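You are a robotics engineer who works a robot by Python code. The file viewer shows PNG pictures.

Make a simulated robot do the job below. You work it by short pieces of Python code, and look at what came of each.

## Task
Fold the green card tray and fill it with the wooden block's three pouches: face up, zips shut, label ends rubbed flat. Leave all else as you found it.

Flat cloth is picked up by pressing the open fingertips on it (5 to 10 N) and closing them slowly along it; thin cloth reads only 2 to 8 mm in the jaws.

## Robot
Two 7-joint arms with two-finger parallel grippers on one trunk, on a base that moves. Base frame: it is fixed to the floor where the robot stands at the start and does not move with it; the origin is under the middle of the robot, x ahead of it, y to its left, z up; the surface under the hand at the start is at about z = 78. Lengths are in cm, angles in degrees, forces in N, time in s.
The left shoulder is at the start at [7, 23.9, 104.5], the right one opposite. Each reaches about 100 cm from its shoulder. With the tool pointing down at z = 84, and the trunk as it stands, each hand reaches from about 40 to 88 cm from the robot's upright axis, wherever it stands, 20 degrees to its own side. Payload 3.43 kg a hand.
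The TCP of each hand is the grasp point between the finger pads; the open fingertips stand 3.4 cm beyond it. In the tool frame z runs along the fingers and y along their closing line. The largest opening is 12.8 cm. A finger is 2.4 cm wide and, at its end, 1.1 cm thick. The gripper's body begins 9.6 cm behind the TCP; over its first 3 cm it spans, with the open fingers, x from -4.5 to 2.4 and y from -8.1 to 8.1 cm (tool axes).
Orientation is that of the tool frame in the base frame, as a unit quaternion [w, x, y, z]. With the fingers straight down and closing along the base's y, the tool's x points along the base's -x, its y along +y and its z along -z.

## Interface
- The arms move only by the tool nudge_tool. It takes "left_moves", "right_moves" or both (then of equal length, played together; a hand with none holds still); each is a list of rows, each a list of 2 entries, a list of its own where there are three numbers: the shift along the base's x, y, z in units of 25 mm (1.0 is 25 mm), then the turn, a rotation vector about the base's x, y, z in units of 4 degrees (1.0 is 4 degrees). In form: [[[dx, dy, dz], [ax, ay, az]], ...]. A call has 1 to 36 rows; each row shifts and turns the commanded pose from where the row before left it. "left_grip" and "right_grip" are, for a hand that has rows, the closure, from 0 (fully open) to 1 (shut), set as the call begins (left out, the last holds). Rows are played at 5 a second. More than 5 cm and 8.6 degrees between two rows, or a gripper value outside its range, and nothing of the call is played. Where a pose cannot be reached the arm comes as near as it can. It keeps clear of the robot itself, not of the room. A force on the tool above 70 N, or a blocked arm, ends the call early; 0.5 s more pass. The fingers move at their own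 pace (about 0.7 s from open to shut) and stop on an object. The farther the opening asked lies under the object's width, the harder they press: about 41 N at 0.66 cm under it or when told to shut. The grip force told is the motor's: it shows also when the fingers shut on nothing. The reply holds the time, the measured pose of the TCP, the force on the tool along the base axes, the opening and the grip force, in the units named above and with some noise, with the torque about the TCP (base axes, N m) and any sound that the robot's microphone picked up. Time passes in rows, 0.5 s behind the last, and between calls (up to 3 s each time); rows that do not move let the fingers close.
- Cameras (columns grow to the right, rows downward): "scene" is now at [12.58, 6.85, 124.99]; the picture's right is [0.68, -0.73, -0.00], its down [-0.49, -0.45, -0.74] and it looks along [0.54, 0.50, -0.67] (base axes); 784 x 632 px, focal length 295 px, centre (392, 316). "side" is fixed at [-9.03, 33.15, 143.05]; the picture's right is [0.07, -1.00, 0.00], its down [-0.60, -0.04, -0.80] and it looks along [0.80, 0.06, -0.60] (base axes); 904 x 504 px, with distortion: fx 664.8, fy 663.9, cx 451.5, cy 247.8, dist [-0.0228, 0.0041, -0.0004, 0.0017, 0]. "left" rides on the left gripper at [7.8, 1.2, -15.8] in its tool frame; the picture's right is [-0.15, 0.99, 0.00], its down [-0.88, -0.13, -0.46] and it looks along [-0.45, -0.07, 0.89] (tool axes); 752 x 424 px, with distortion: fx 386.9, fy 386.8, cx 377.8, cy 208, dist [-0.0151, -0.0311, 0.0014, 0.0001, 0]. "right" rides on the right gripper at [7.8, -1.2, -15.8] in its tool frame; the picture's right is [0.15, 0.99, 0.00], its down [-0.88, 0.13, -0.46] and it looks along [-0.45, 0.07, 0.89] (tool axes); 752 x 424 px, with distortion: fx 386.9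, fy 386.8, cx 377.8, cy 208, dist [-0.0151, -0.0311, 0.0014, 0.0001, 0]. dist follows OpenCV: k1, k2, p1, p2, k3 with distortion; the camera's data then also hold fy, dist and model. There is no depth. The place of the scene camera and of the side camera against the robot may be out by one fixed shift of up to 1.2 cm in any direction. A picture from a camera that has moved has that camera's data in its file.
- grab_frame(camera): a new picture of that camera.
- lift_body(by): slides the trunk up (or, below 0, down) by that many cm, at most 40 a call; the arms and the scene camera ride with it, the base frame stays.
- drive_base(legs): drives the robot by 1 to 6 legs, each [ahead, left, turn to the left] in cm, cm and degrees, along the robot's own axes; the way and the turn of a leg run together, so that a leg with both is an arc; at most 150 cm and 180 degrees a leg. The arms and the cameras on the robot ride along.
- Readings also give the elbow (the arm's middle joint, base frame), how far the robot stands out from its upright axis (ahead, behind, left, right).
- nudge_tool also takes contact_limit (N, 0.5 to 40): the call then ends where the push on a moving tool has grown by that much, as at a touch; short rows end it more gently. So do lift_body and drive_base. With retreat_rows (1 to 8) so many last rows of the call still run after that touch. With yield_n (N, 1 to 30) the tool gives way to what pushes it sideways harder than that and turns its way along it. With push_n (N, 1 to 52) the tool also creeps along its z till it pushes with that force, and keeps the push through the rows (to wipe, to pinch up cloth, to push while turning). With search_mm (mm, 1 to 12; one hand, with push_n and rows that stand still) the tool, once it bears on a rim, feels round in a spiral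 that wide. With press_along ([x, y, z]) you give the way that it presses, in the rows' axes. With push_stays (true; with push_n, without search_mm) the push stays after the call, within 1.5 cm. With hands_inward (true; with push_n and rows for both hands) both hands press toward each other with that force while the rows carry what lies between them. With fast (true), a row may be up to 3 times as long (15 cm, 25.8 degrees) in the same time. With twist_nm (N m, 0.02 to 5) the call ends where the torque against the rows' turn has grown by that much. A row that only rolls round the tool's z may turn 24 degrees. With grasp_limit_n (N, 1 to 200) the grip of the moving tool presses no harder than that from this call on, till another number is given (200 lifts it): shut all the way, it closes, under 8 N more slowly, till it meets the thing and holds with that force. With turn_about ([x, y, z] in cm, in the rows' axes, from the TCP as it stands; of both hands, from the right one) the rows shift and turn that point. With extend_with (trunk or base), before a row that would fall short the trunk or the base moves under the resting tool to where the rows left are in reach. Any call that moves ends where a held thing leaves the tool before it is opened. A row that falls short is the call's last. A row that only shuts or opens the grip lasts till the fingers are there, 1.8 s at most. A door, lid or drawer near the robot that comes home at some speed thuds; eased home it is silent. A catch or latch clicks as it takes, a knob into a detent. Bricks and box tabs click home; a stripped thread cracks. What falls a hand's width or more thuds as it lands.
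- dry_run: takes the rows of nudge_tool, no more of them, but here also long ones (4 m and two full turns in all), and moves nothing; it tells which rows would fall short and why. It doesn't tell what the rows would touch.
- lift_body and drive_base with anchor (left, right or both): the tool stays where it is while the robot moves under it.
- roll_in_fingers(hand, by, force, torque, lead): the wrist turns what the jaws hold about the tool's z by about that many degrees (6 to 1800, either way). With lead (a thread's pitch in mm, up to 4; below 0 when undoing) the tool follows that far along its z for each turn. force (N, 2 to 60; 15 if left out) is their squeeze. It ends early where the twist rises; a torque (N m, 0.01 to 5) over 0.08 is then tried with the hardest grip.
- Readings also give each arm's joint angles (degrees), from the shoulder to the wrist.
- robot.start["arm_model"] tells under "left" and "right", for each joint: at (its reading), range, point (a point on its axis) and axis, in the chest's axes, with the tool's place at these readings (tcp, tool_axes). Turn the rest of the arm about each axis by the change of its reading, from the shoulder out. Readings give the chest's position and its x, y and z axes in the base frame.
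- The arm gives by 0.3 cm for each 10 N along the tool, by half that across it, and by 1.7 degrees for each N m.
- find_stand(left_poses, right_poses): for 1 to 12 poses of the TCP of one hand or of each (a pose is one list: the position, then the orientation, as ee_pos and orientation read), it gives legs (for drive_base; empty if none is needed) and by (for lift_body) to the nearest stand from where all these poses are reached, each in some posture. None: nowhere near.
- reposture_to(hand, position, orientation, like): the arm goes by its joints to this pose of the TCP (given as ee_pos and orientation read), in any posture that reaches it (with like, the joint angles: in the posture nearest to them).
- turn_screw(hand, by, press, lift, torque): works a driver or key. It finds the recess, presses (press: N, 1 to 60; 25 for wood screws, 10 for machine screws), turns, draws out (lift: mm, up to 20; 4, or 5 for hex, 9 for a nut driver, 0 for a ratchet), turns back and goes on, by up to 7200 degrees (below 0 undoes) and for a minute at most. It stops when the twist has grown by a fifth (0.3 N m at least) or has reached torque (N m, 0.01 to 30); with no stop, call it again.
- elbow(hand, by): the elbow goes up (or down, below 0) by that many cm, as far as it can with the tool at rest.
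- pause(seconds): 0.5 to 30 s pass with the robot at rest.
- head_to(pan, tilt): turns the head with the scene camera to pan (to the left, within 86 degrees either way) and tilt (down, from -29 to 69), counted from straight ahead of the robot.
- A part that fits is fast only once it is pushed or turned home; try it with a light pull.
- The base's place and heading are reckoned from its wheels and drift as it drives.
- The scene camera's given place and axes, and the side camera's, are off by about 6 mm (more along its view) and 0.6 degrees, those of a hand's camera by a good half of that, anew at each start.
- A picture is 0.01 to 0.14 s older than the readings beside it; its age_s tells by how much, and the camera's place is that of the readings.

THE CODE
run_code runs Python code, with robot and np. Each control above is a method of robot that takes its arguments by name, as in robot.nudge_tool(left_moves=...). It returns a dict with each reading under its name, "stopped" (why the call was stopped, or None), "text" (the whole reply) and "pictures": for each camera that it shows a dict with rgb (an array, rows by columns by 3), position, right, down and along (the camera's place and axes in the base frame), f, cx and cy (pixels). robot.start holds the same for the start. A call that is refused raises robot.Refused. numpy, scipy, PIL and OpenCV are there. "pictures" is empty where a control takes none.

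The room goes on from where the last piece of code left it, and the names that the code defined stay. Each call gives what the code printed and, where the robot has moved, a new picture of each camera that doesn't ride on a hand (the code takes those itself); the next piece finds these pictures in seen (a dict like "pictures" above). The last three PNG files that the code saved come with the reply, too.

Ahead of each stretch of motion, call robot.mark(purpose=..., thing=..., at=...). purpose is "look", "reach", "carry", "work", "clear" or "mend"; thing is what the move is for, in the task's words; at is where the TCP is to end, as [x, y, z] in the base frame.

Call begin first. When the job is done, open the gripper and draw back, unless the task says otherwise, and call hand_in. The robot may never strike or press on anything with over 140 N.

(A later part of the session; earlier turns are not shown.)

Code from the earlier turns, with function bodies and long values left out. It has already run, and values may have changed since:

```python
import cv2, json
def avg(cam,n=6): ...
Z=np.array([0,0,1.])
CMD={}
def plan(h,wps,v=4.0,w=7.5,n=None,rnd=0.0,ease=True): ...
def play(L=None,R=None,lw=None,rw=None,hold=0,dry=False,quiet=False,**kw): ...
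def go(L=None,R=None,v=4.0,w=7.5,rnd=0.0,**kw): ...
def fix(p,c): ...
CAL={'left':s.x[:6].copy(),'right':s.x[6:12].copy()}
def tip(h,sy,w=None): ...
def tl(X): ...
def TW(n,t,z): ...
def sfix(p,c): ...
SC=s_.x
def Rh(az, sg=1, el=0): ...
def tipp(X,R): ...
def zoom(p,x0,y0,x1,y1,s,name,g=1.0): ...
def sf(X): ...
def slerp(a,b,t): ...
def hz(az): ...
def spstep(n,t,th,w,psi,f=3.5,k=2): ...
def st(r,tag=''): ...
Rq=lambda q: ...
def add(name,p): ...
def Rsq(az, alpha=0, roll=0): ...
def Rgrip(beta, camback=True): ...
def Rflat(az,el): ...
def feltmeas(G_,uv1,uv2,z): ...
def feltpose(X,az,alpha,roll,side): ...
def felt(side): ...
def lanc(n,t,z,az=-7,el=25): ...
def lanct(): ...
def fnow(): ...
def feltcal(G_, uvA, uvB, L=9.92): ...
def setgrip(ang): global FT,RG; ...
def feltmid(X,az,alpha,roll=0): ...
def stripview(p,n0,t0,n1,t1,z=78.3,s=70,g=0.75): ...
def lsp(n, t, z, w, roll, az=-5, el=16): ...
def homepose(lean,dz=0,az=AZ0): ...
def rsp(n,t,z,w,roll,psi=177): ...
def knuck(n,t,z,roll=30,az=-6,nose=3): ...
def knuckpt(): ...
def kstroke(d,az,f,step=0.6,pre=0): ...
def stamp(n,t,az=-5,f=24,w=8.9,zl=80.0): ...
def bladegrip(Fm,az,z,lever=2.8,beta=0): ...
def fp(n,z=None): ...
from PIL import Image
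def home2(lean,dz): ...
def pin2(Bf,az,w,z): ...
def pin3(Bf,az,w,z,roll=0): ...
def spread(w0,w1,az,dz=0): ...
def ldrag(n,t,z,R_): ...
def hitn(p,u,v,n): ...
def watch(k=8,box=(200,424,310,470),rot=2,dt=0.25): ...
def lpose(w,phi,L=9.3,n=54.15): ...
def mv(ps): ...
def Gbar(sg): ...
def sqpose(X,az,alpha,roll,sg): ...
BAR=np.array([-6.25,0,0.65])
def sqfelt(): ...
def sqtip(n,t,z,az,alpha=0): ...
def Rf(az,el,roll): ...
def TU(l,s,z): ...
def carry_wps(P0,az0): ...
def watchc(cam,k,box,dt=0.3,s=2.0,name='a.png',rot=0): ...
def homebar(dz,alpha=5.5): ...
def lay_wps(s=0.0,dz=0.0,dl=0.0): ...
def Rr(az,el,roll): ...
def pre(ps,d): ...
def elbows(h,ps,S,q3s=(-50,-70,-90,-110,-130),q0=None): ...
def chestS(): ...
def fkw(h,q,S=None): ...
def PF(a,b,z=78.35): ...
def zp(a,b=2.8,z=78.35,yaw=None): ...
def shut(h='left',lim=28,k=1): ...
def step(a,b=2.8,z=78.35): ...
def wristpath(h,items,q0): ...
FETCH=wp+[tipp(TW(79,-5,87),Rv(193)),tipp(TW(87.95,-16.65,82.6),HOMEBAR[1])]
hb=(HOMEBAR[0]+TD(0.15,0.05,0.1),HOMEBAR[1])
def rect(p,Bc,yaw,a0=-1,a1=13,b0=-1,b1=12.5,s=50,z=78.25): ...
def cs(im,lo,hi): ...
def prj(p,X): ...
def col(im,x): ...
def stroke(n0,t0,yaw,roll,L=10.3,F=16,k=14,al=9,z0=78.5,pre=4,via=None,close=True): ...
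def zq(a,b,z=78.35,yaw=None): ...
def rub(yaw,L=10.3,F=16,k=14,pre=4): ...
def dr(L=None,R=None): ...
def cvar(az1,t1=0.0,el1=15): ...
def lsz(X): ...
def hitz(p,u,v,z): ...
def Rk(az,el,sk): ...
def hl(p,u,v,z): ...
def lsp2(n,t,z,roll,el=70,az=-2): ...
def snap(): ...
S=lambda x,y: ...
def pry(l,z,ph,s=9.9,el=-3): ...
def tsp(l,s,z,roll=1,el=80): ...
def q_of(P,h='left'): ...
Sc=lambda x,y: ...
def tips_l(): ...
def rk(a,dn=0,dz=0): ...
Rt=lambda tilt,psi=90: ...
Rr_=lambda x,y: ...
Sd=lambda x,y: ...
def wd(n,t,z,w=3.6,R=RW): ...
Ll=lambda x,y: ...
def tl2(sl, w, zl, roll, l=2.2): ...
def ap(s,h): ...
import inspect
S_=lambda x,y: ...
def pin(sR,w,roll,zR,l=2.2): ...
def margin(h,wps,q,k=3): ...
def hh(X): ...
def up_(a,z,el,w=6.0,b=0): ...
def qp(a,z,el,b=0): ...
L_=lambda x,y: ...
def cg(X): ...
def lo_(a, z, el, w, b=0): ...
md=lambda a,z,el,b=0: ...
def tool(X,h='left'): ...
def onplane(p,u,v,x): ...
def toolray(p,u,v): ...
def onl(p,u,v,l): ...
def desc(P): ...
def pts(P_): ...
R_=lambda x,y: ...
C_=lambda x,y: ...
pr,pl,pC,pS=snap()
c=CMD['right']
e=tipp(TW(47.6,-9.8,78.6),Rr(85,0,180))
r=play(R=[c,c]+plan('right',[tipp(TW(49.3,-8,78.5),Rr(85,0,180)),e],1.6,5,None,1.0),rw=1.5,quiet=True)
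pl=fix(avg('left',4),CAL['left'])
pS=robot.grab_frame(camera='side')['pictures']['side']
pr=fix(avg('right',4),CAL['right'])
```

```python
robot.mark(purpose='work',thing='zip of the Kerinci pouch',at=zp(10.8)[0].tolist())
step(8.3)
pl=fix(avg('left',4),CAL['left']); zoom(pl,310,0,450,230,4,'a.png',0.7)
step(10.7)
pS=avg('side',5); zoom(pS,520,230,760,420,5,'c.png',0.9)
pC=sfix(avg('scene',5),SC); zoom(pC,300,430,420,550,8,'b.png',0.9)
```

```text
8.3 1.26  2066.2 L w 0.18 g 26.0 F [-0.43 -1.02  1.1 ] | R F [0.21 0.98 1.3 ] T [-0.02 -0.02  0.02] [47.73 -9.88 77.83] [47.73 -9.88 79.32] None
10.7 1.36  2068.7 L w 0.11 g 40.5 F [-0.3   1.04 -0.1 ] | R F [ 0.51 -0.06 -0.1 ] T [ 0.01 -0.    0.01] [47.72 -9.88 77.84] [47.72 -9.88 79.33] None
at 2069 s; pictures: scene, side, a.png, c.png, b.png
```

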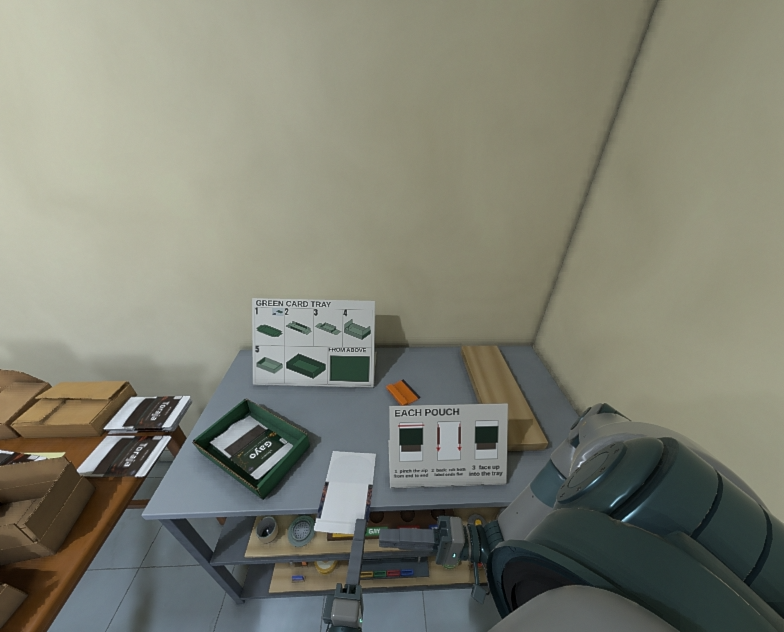

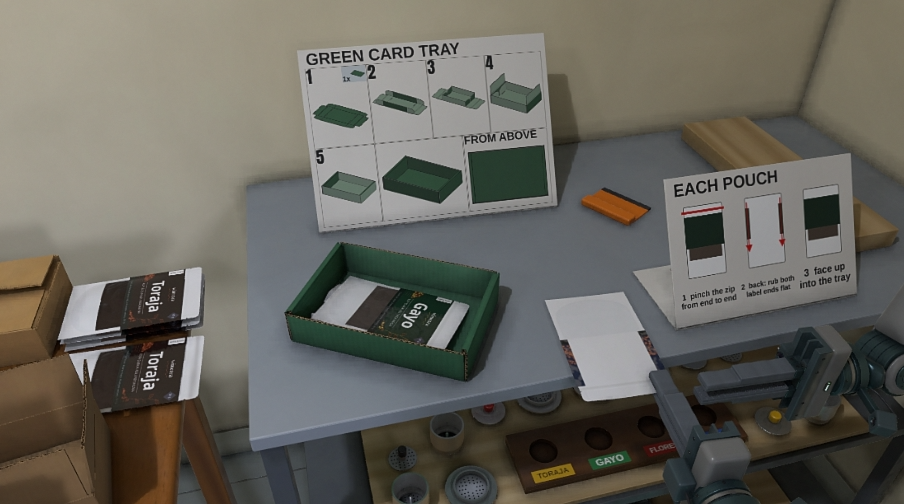

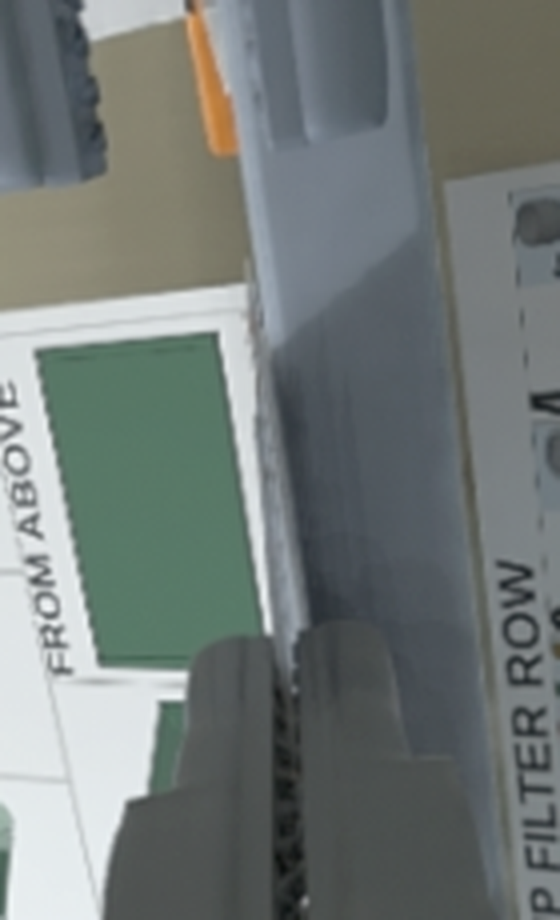

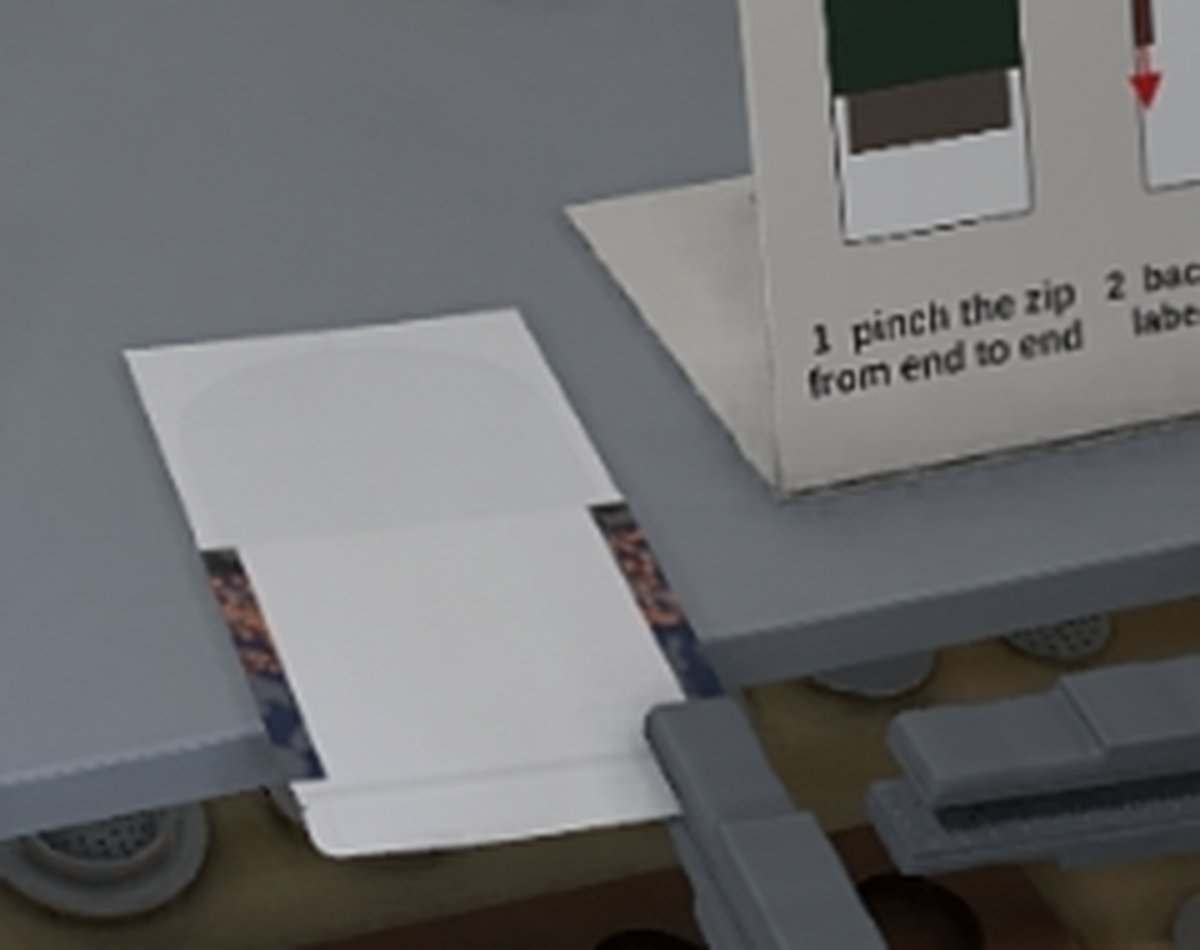

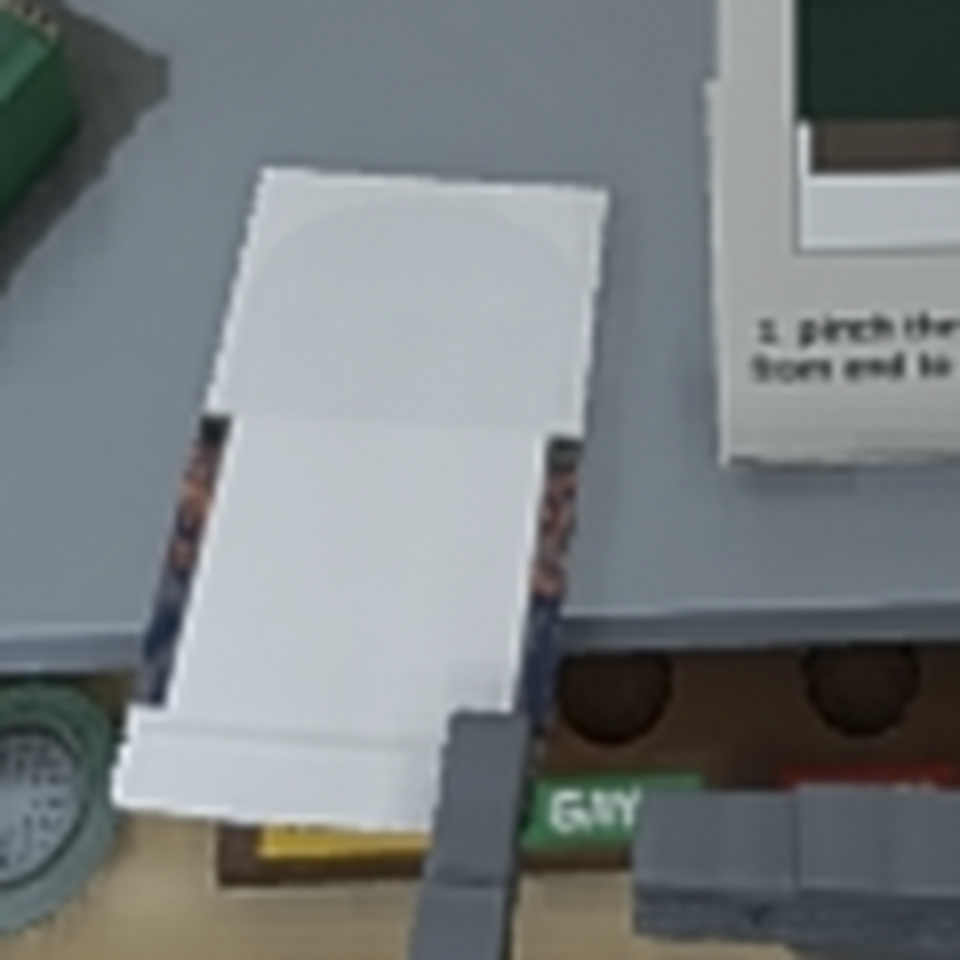

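```python
for nm,c_,s_ in [('B',(110,808),(318,860)),('footB',(262,167),(123,351)),('footA',(609,189),(517,308))]:
    print(nm,(hitz(pC,300+c_[0]/8,430+c_[1]/8,78.3)+[.5,.35,0]).round(2),(hitz(pS,520+s_[0]/5,230+s_[1]/5,78.3)-[.3,.55,0]).round(2))
def proj(p,X):
    R_=np.array([p['right'],p['down'],p['along']]); Xc=(np.atleast_2d(X)-np.array(p['position']))@R_.T
    K=np.array([[p['f'],0,p['cx']],[0,p.get('fy',p['f']),p['cy']],[0,0,1.]])
    return cv2.projectPoints(Xc.reshape(-1,1,3),np.zeros(3),np.zeros(3),K,np.array(p.get('dist',[0,0,0,0,0]),float))[0].reshape(-1,2)
# which pose near the stored way gives the right camera a free view of both label ends?
for P_ in [tipp(TW(50.5,-4,84),Rr(60,42,100)),tipp(TW(55,-7,85),Rr(80,45,100)),tipp(TW(56,-6,84),Rr(80,55,95)),tipp(TW(56,-8,84),Rr(82,40,95))]:
    p_,R_=P_; cam={'position':p_+R_@np.array([7.8,-1.2,-15.8]),'right':R_@np.array([.15,.99,0]),'down':R_@np.array([-.88,.13,-.46]),'along':R_@np.array([-.45,.07,.89]),'f':386.9,'cx':377.8,'cy':208}
    print(desc(P_),tl(cam['position']).round(0),proj(cam,[PF(a,b) for a in (0.5,11.5) for b in (2.6,11.1)]).round(0).tolist())
```

```text
B [49.6   5.13 78.3 ] [49.62  5.05 78.3 ]
footB [69.27  3.09 78.3 ] [68.64  3.17 78.3 ]
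footA [67.86 -9.27 78.3 ] [67.64 -8.85 78.3 ]
[50.5 -4.  84. ] az 60 el 42 rollf -100 [ 44. -11. 102.] [[352.0, 98.0], [455.0, 97.0], [376.0, 243.0], [490.0, 229.0]]
[55. -7. 85.] az 80 el 45 rollf -100 [ 51. -15. 104.] [[334.0, 63.0], [438.0, 95.0], [299.0, 195.0], [417.0, 224.0]]
[56. -6. 84.] az 80 el 55 rollf -95 [ 53. -10. 104.] [[320.0, 43.0], [437.0, 68.0], [291.0, 197.0], [416.0, 218.0]]
[56. -8. 84.] az 82 el 40 rollf -95 [ 53. -17. 102.] [[322.0, 60.0], [427.0, 85.0], [288.0, 186.0], [412.0, 211.0]]
at 2069 s; pictures: none, as the robot has not moved
```

```python
PB=np.array([49.6,5.1]); YAW=-5.8
robot.mark(purpose='reach',thing='Kerinci pouch',at=zp(10.7,1.6)[0].tolist())
c=CMD['left']; e=zp(10.6,1.6)
r=play(L=[c,slerp(c,e,0.5),e],lw=1.3,quiet=True)
r=play(L=[e]*3,lw=0,grasp_limit_n=7,quiet=True); st(r)
LP=tipp(TW(53.75,-5.5,78.35),Rh(0,-1))
RWp=[FETCH[0],tipp(TW(52,-8.5,86),Rr(81,32,130)),tipp(TW(57,-7,85),Rr(80,48,98))]
t_=dr(L=[LP],R=RWp); print(t_)
if 'short' not in t_:
    robot.mark(purpose='carry',thing='Kerinci pouch',at=LP[0].tolist())
    Rp_=plan('right',RWp,2.5,7,None,1.0); Lp_=[CMD['left']]*4+plan('left',[LP],0.7,3)
    r=play(L=Lp_,R=Rp_,rw=5,hold=2,quiet=True); st(r)
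    KB=fix(avg('right',16),CAL['right']); Image.fromarray(KB['rgb']).resize((1504,848),Image.LANCZOS).save('a.png')
```

```text
2071.8 L w 0.13 g 23.6 F [ 0.24 -1.23 -0.4 ] | R F [-0.79  0.15 -0.2 ] T [ 0.02  0.   -0.03] [47.72 -9.88 77.83] [47.72 -9.88 79.32] None
every row is in reach
 2076.4 L w 0.13 g 23.0 F [ 0.89 -0.18 -0.2 ] | R F [ 0.29 -0.41  0.3 ] T [ 0.01  0.02 -0.03] [54.56 -7.03 84.75] [59.52 -7.39 85.2 ] None
at 2082 s; pictures: scene, side, a.png
```

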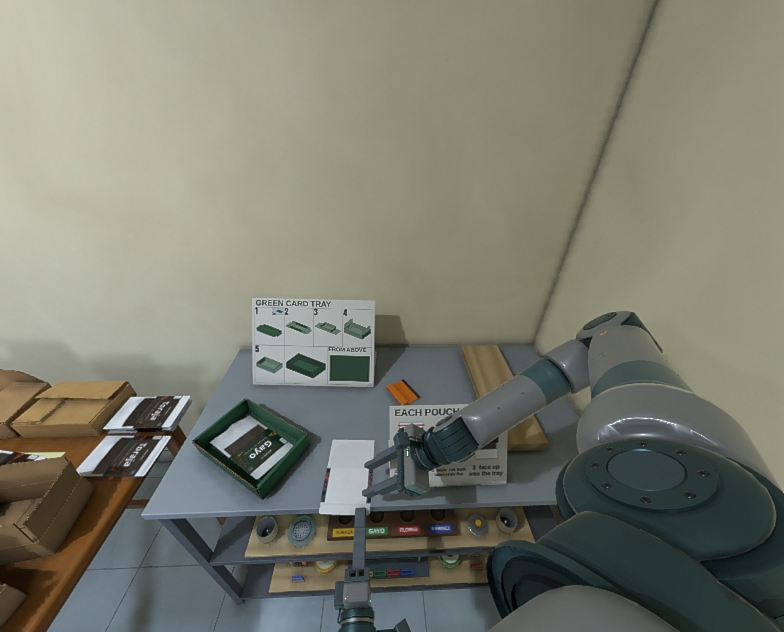

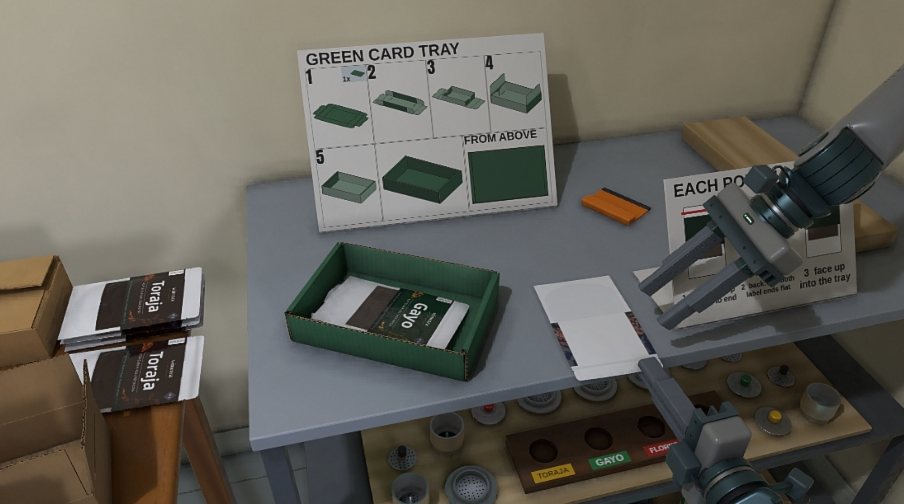

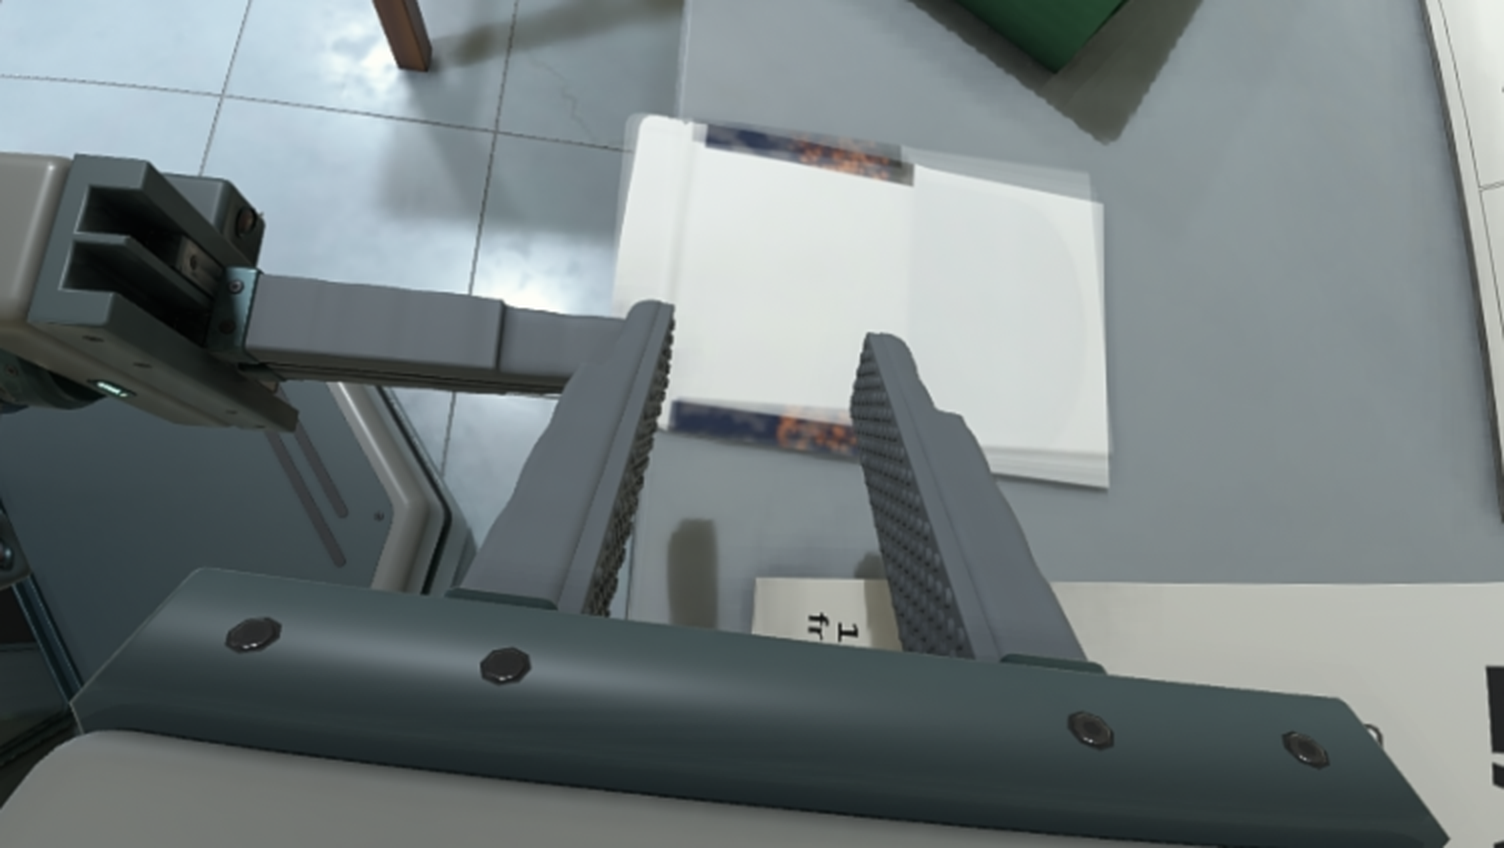

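```python
r=play(L=[CMD['left']],lw=1.4,hold=1,quiet=True); st(r)
KB=fix(avg('right',16),CAL['right']); Image.fromarray(KB['rgb']).resize((1504,848),Image.LANCZOS).save('a.png')
zoom(KB,330,50,480,105,10,'b.png',0.8); zoom(KB,320,190,470,245,10,'c.png',0.8)
```

```text
2085.7 L w 1.41 g 0.0 F [ 0.01 -0.95  0.8 ] | R F [ 0.19 -0.38 -0.4 ] T [-0.02  0.03  0.  ] [54.54 -7.04 84.73] [59.49 -7.39 85.18] None
at 2086 s; pictures: scene, side, a.png, b.png, c.png
```

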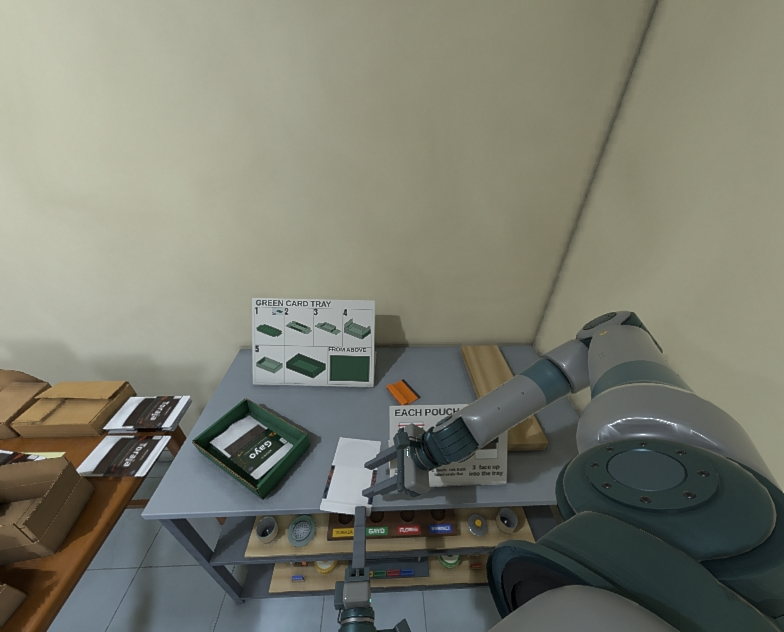

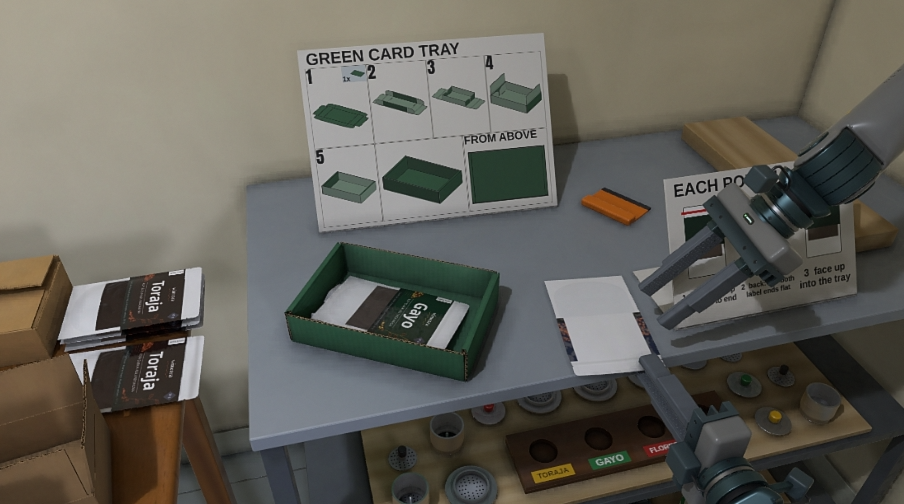

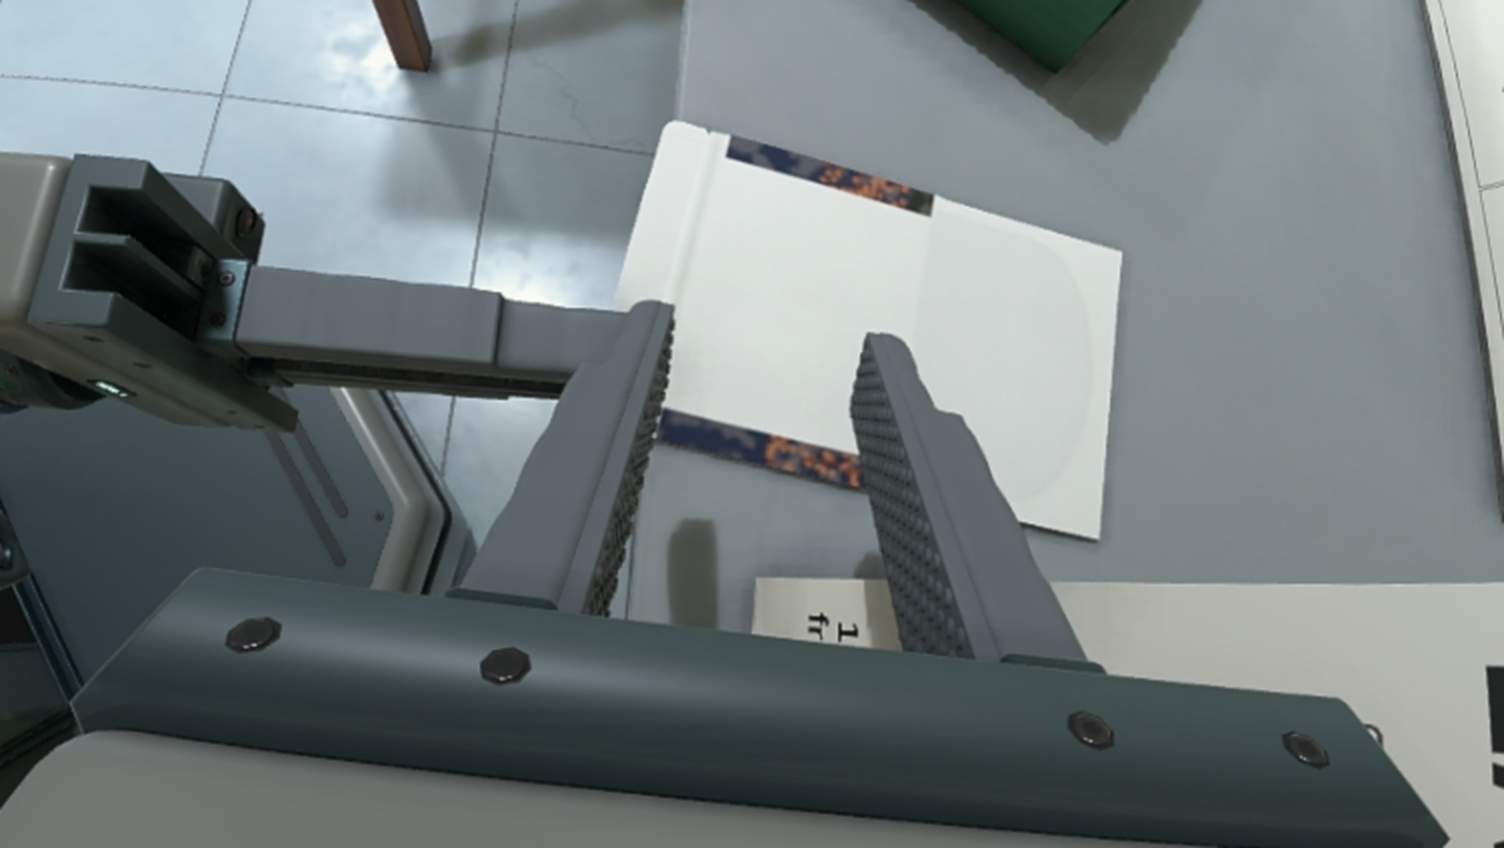

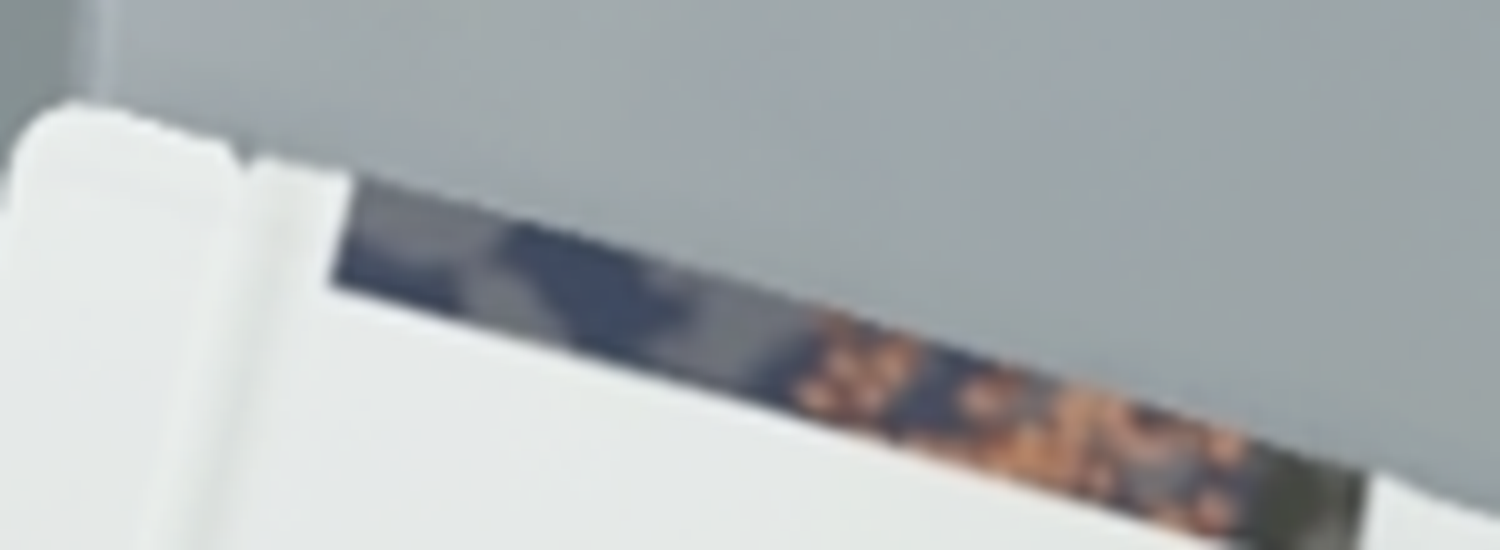

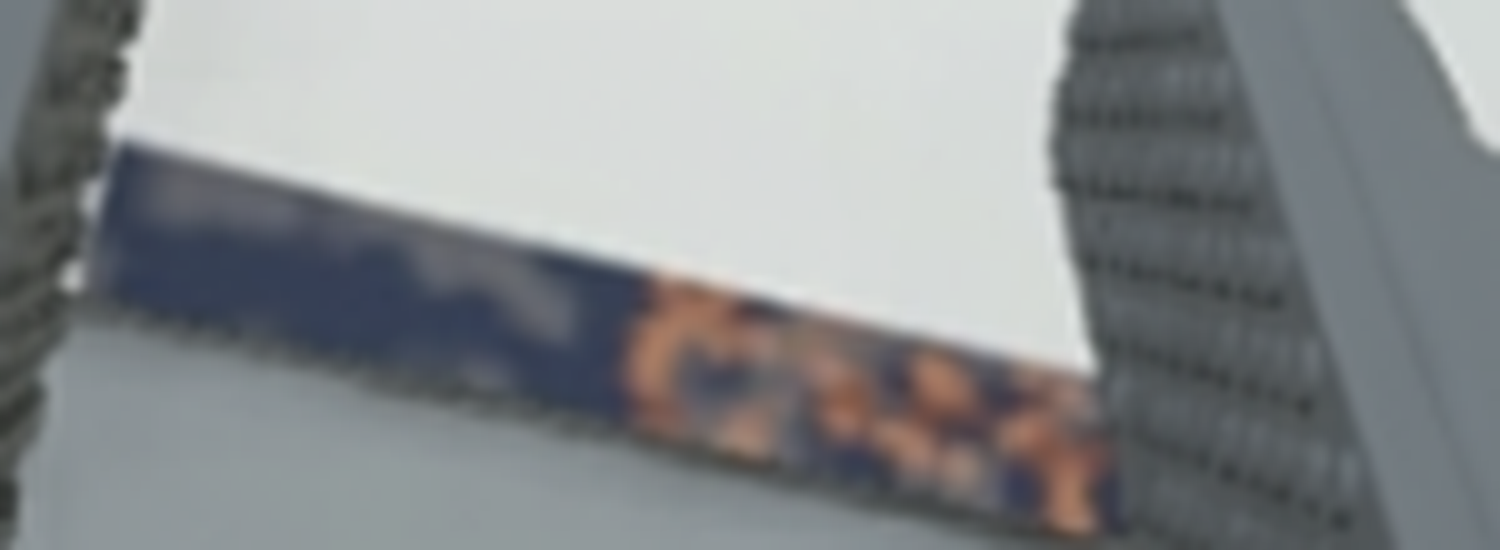

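```python
def corners(p,uvs,z=78.25): return [hitz(p,u,v,z)[:2] for u,v in uvs]
cB,cFB,cFA=corners(KB,[(667/2,117/2),(1122/2,252/2),(1099/2,541/2)])
print(cB.round(2),cFB.round(2),cFA.round(2),np.degrees(np.arctan2(*(cFB-cB)[::-1])).round(1),np.linalg.norm(cFB-cFA).round(2),np.linalg.norm(cFB-cB).round(2))
def rect(p,B,yaw,a0=-1,a1=13,b0=0,b1=13,s=60,z=78.25):
    aa,bb=np.meshgrid(np.arange(a0,a1,1/s),np.arange(b1,b0,-1/s))
    X_=TW(B[0],B[1],z)+bb.reshape(-1,1)*hz(yaw)+aa.reshape(-1,1)*hz(yaw-90)
    uv=proj(p,X_).reshape(aa.shape+(2,)).astype(np.float32)
    return cv2.remap(p['rgb'],uv[...,0],uv[...,1],cv2.INTER_CUBIC)
YAW=float(np.degrees(np.arctan2(*(cFB-cB)[::-1]))); PB=cFB-19.5*np.array([np.cos(np.radians(YAW)),np.sin(np.radians(YAW))]); print(PB,YAW)
im=rect(KB,PB,YAW); Image.fromarray(im).save('a.png')
g=im.astype(float).mean(2)
for b in (3.2,4.0,5.0,6.0):
    row=g[int((13-b)*60)-8:int((13-b)*60)+8].mean(0); d=np.gradient(cv2.GaussianBlur(row.reshape(1,-1),(0,0),2).ravel())
    f=lambda lo,hi,sg:(lo+np.argmax(sg*d[int((lo+1)*60):int((hi+1)*60)])/60)
    print(b,'B: %.2f..%.2f'%(f(-.6,.5,-1),f(.5,1.8,1)),'A: %.2f..%.2f'%(f(10.2,11.5,-1),f(11.5,12.8,1)))
```

```text
[54.01  4.34] [73.1   1.17] [ 71.15 -10.84] -9.4 12.17 19.36
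[53.87  4.37] -9.427738957491256
3.2 B: -0.08..0.95 A: 11.20..12.48
4.0 B: -0.08..0.95 A: 11.22..12.52
5.0 B: -0.10..0.93 A: 11.22..12.53
6.0 B: -0.12..0.93 A: 11.20..12.50
at 2086 s; pictures: a.png
```

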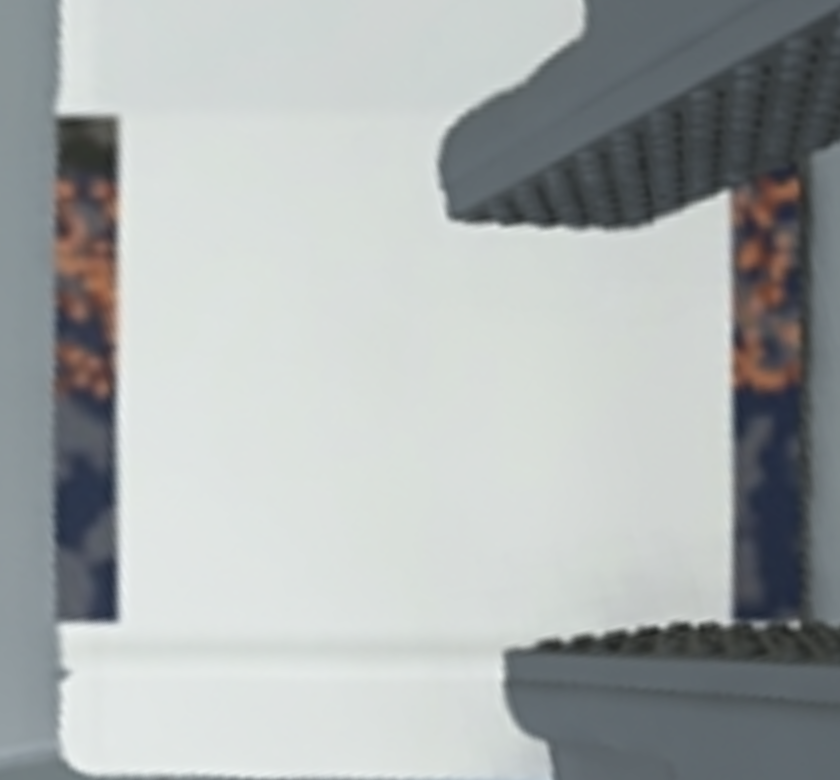

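```python
import linecache,re
ks=sorted([k for k in linecache.cache if re.fullmatch(r'code\d+',k)],key=lambda k:int(k[4:]))
KS=avg('side',32); KC=sfix(avg('scene',16),SC); PB0=PB.copy(); YAW0=YAW
cs=corners(KS,[(544.5,282.5),(622,276)]); print(cs)
Image.fromarray(np.hstack([rect(KS,PB+[.3,.55],YAW,s=45),rect(KC,PB-[.5,.35],YAW,s=45)])).save('a.png')
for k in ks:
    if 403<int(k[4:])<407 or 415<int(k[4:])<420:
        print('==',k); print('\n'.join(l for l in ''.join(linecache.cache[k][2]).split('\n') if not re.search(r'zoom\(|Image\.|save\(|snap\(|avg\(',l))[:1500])
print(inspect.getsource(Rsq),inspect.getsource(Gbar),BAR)
```

```text
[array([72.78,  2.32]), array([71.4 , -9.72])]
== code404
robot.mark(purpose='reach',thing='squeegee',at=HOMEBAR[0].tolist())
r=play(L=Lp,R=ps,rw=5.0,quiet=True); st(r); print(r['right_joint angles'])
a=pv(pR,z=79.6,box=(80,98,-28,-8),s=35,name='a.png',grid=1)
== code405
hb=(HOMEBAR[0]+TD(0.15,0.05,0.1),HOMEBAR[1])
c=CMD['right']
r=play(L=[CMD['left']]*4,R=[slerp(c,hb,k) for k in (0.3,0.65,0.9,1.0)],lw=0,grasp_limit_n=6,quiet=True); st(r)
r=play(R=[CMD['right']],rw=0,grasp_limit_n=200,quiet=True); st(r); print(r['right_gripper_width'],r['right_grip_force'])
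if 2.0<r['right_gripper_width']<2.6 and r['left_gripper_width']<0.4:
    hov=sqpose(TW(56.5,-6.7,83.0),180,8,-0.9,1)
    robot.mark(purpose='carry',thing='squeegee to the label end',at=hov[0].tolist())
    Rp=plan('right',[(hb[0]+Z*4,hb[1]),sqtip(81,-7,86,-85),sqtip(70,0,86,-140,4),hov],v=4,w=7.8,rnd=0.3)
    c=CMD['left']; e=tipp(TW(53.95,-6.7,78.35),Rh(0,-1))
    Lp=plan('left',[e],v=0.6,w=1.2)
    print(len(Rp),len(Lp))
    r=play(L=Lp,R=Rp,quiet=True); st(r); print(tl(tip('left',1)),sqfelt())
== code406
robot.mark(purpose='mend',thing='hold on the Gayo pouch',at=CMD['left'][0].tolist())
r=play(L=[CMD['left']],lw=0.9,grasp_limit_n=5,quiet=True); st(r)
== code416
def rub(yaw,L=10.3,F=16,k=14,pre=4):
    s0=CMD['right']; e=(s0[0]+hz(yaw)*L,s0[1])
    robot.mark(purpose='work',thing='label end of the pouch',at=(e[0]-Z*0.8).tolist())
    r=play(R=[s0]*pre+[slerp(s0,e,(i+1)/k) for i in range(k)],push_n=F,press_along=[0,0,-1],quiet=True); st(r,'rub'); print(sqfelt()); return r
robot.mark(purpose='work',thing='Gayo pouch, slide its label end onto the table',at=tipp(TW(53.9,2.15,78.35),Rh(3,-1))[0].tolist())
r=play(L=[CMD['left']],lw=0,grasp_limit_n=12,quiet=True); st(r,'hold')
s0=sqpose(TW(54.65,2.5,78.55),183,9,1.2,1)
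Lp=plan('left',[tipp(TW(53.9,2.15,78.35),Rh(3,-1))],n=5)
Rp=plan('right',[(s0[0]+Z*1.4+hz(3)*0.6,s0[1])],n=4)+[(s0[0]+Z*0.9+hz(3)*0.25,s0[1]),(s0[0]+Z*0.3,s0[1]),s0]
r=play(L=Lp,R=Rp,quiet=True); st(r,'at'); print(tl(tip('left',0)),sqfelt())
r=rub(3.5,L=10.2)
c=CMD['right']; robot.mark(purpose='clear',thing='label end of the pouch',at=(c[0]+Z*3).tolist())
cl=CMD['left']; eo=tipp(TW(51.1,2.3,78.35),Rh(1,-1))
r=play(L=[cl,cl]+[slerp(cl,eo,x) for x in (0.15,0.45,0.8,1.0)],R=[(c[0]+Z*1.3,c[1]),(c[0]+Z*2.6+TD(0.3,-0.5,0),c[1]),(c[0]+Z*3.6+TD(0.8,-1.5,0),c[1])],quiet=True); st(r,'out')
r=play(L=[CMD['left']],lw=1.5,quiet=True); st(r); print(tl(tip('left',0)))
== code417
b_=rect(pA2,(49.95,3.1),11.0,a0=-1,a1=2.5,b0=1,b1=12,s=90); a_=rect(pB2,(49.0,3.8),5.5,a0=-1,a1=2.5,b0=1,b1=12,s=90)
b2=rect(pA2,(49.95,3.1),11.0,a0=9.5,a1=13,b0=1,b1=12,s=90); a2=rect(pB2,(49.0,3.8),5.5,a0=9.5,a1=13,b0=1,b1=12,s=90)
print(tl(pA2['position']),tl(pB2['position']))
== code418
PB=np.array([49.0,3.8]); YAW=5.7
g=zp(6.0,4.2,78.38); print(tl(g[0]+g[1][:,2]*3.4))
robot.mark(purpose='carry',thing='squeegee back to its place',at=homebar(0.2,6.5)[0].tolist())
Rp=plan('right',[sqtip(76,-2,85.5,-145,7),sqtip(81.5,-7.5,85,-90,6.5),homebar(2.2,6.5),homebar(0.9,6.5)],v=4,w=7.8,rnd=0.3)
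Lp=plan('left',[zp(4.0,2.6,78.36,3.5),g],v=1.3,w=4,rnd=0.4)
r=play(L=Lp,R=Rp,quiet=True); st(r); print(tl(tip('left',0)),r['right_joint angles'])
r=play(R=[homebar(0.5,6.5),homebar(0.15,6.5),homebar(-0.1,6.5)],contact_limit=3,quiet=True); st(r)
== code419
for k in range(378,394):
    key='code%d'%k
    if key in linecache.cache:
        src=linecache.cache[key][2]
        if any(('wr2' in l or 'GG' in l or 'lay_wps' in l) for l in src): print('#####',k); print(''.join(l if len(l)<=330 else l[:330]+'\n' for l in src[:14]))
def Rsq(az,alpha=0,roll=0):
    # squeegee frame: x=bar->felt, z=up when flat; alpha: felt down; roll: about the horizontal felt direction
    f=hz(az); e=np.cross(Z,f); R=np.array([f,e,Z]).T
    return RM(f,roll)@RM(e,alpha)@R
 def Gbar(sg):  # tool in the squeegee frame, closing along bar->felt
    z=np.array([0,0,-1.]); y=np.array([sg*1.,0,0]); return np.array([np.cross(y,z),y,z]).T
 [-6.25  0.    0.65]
at 2086 s; pictures: a.png
```

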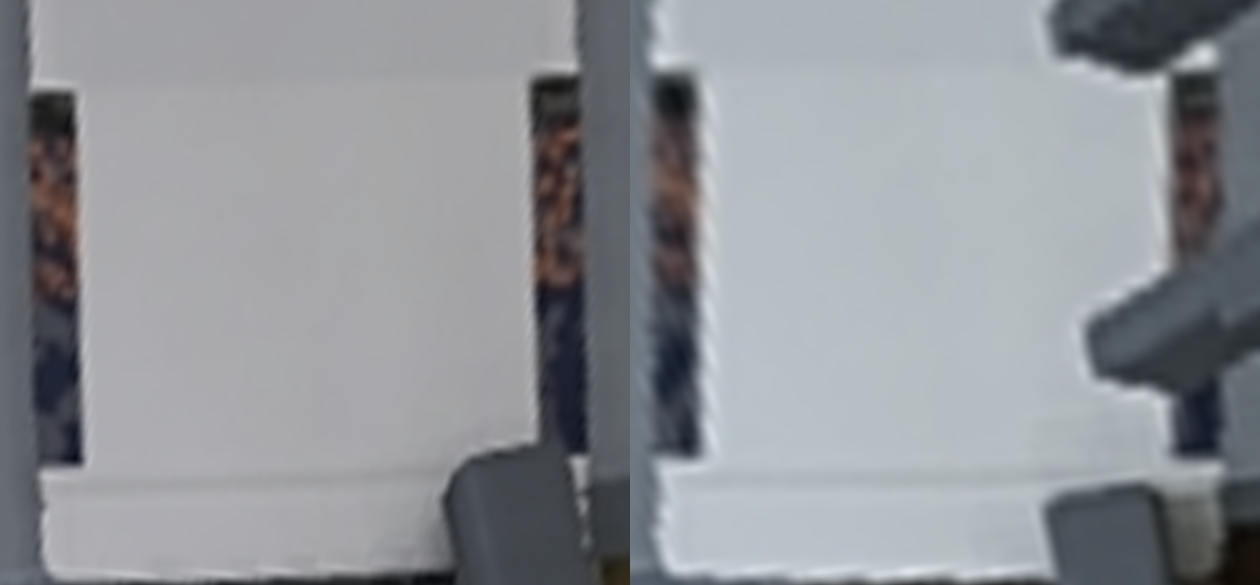

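```python
RWp=[tipp(TW(60,-2,89),Rr(78,48,85))]+FETCH[3:]
g=zp(10.7,1.6); print(tl(g[0]+g[1][:,2]*3.4))
t_=dr(L=[g],R=RWp); print(t_)
if 'short' not in t_:
    robot.mark(purpose='reach',thing='squeegee',at=hb[0].tolist())
    r=play(L=[CMD['left']]*2+plan('left',[g],0.6,2.5),R=plan('right',RWp,3.5,7.5,None,1.5),lw=3.8,rw=5,quiet=True); st(r)
    pr=fix(avg('right',3),CAL['right']); Image.fromarray(pr['rgb']).resize((1128,636),Image.LANCZOS).save('a.png')
    for P_ in [hb]:
        X_=P_[0]+P_[1][:,2]*3.4; print(proj(pr,[X_+P_[1][:,0]*k+Z*0.9 for k in (-4.9,0,4.9)]).round(0)*1.5)
```

```text
[53.69 -6.45 78.35]
every row is in reach
 2089.8 L w 3.83 g 0.0 F [-0.16 -0.16  0.2 ] | R F [-0.13  0.57  0.3 ] T [0.03 0.01 0.01] [ 86.7  -14.53  82.38] [ 89.28 -18.81  82.4 ] None
[[553.5 345. ]
 [570.  240. ]
 [589.5 114. ]]
at 2090 s; pictures: scene, side, a.png
```

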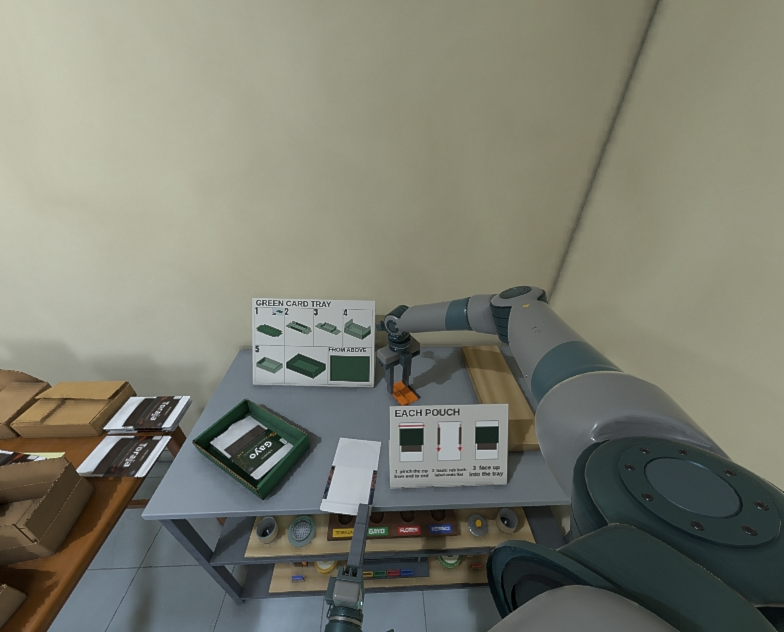

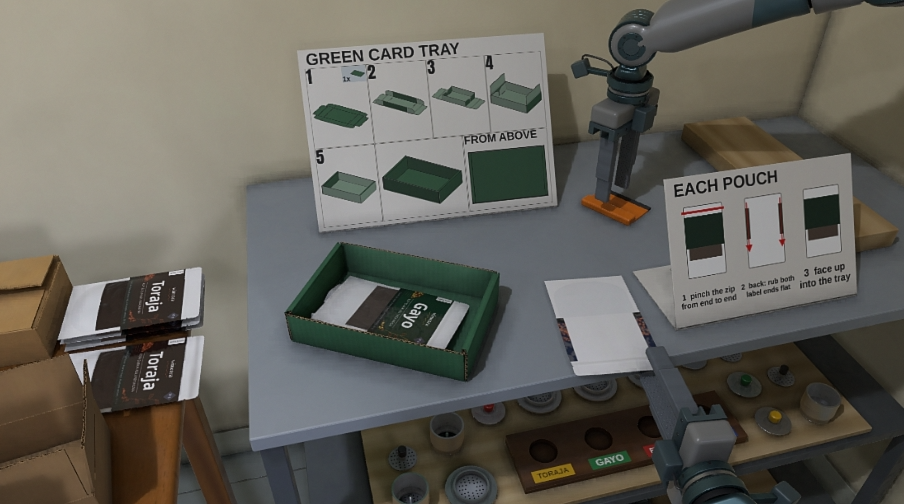

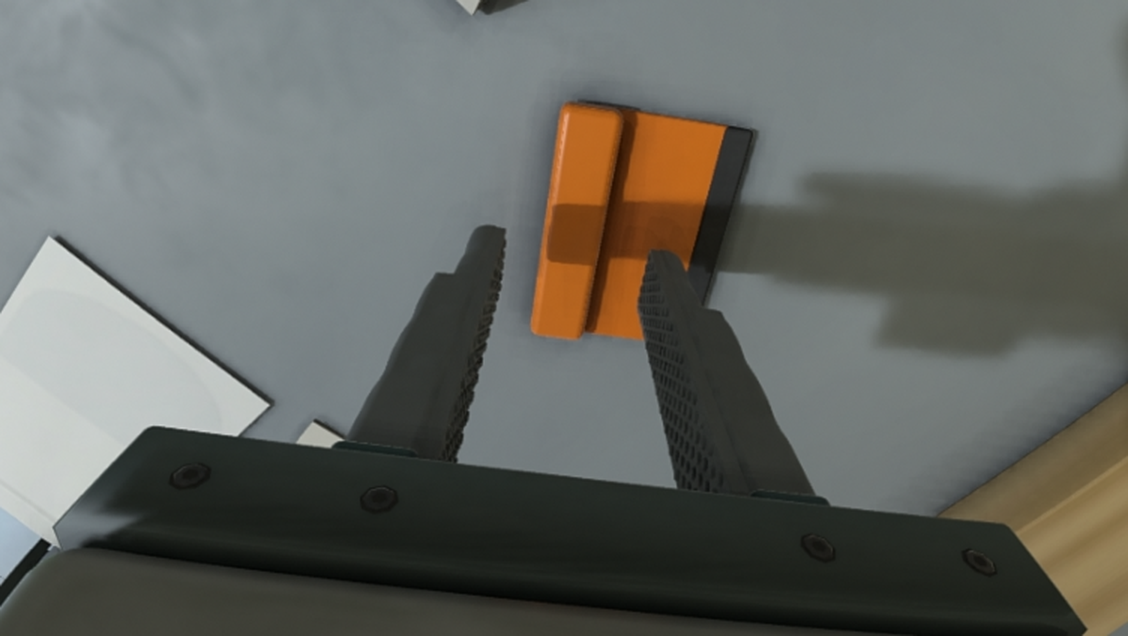

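```python
hb2=(hb[0]+hb[1][:,0]*0.33+hb[1][:,1]*0.12,hb[1]); HB2=hb2
c=CMD['right']
r=play(L=[CMD['left']]*6,R=[slerp(c,hb2,k) for k in (0.25,0.55,0.85,1.0)],lw=0,grasp_limit_n=6,quiet=True); st(r)
r=play(R=[CMD['right']],rw=0,grasp_limit_n=200,quiet=True); st(r); print(r['right_gripper_width'],r['right_grip_force'])
if 2.0<r['right_gripper_width']<2.6 and r['left_gripper_width']<0.4:
    hov=sqpose(TW(56.0,-6.0,81.5),180,9,-1.2,1)
    robot.mark(purpose='carry',thing='squeegee to the label end',at=hov[0].tolist())
    Rp_=plan('right',[(hb2[0]+Z*4,hb2[1]),sqtip(81,-7,86,-85),sqtip(70,0,86,-140,4),hov],v=4,w=7.8,rnd=0.3)
    e=tipp(TW(53.75,-5.5,78.35),Rh(0.5,-1))
    r=play(L=plan('left',[e],v=0.3,w=1.0),R=Rp_,quiet=True); st(r); print(tl(tip('left',1)),sqfelt())
    pr,pl,pC,pS=snap(); Image.fromarray(pr['rgb']).resize((1128,636),Image.LANCZOS).save('a.png'); zoom(pS,500,220,740,410,5,'b.png',0.9)
```

```text
2091.7 L w 1.31 g 0.1 F [-0.13  0.25  0.2 ] | R F [-0.75 -0.39  0.6 ] T [ 0.01 -0.   -0.03] [ 87.1  -14.62  78.5 ] [ 89.68 -18.89  78.52] None
 2092.9 L w 0.14 g 19.1 F [-0.22 -0.35  0.5 ] | R F [ 0.26 -0.19  1.5 ] T [-0.01 -0.03  0.  ] [ 87.77 -15.67  78.5 ] [ 88.93 -17.59  78.5 ] None
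2.25 40.9
 2097.2 L w 0.14 g 19.2 F [ 0.29 -0.09  1.2 ] | R F [-0.19  0.06 -0.4 ] T [0.03 0.01 0.  ] [63.25 -6.04 83.2 ] [61.02 -6.03 82.86] None
[53.66 -5.48 78.21] (array([56.06, -1.05, 81.57]), array([56.06, -6.  , 81.43]), array([ 56.06, -10.94,  81.3 ]))
at 2099 s; pictures: scene, side, a.png, b.png
```

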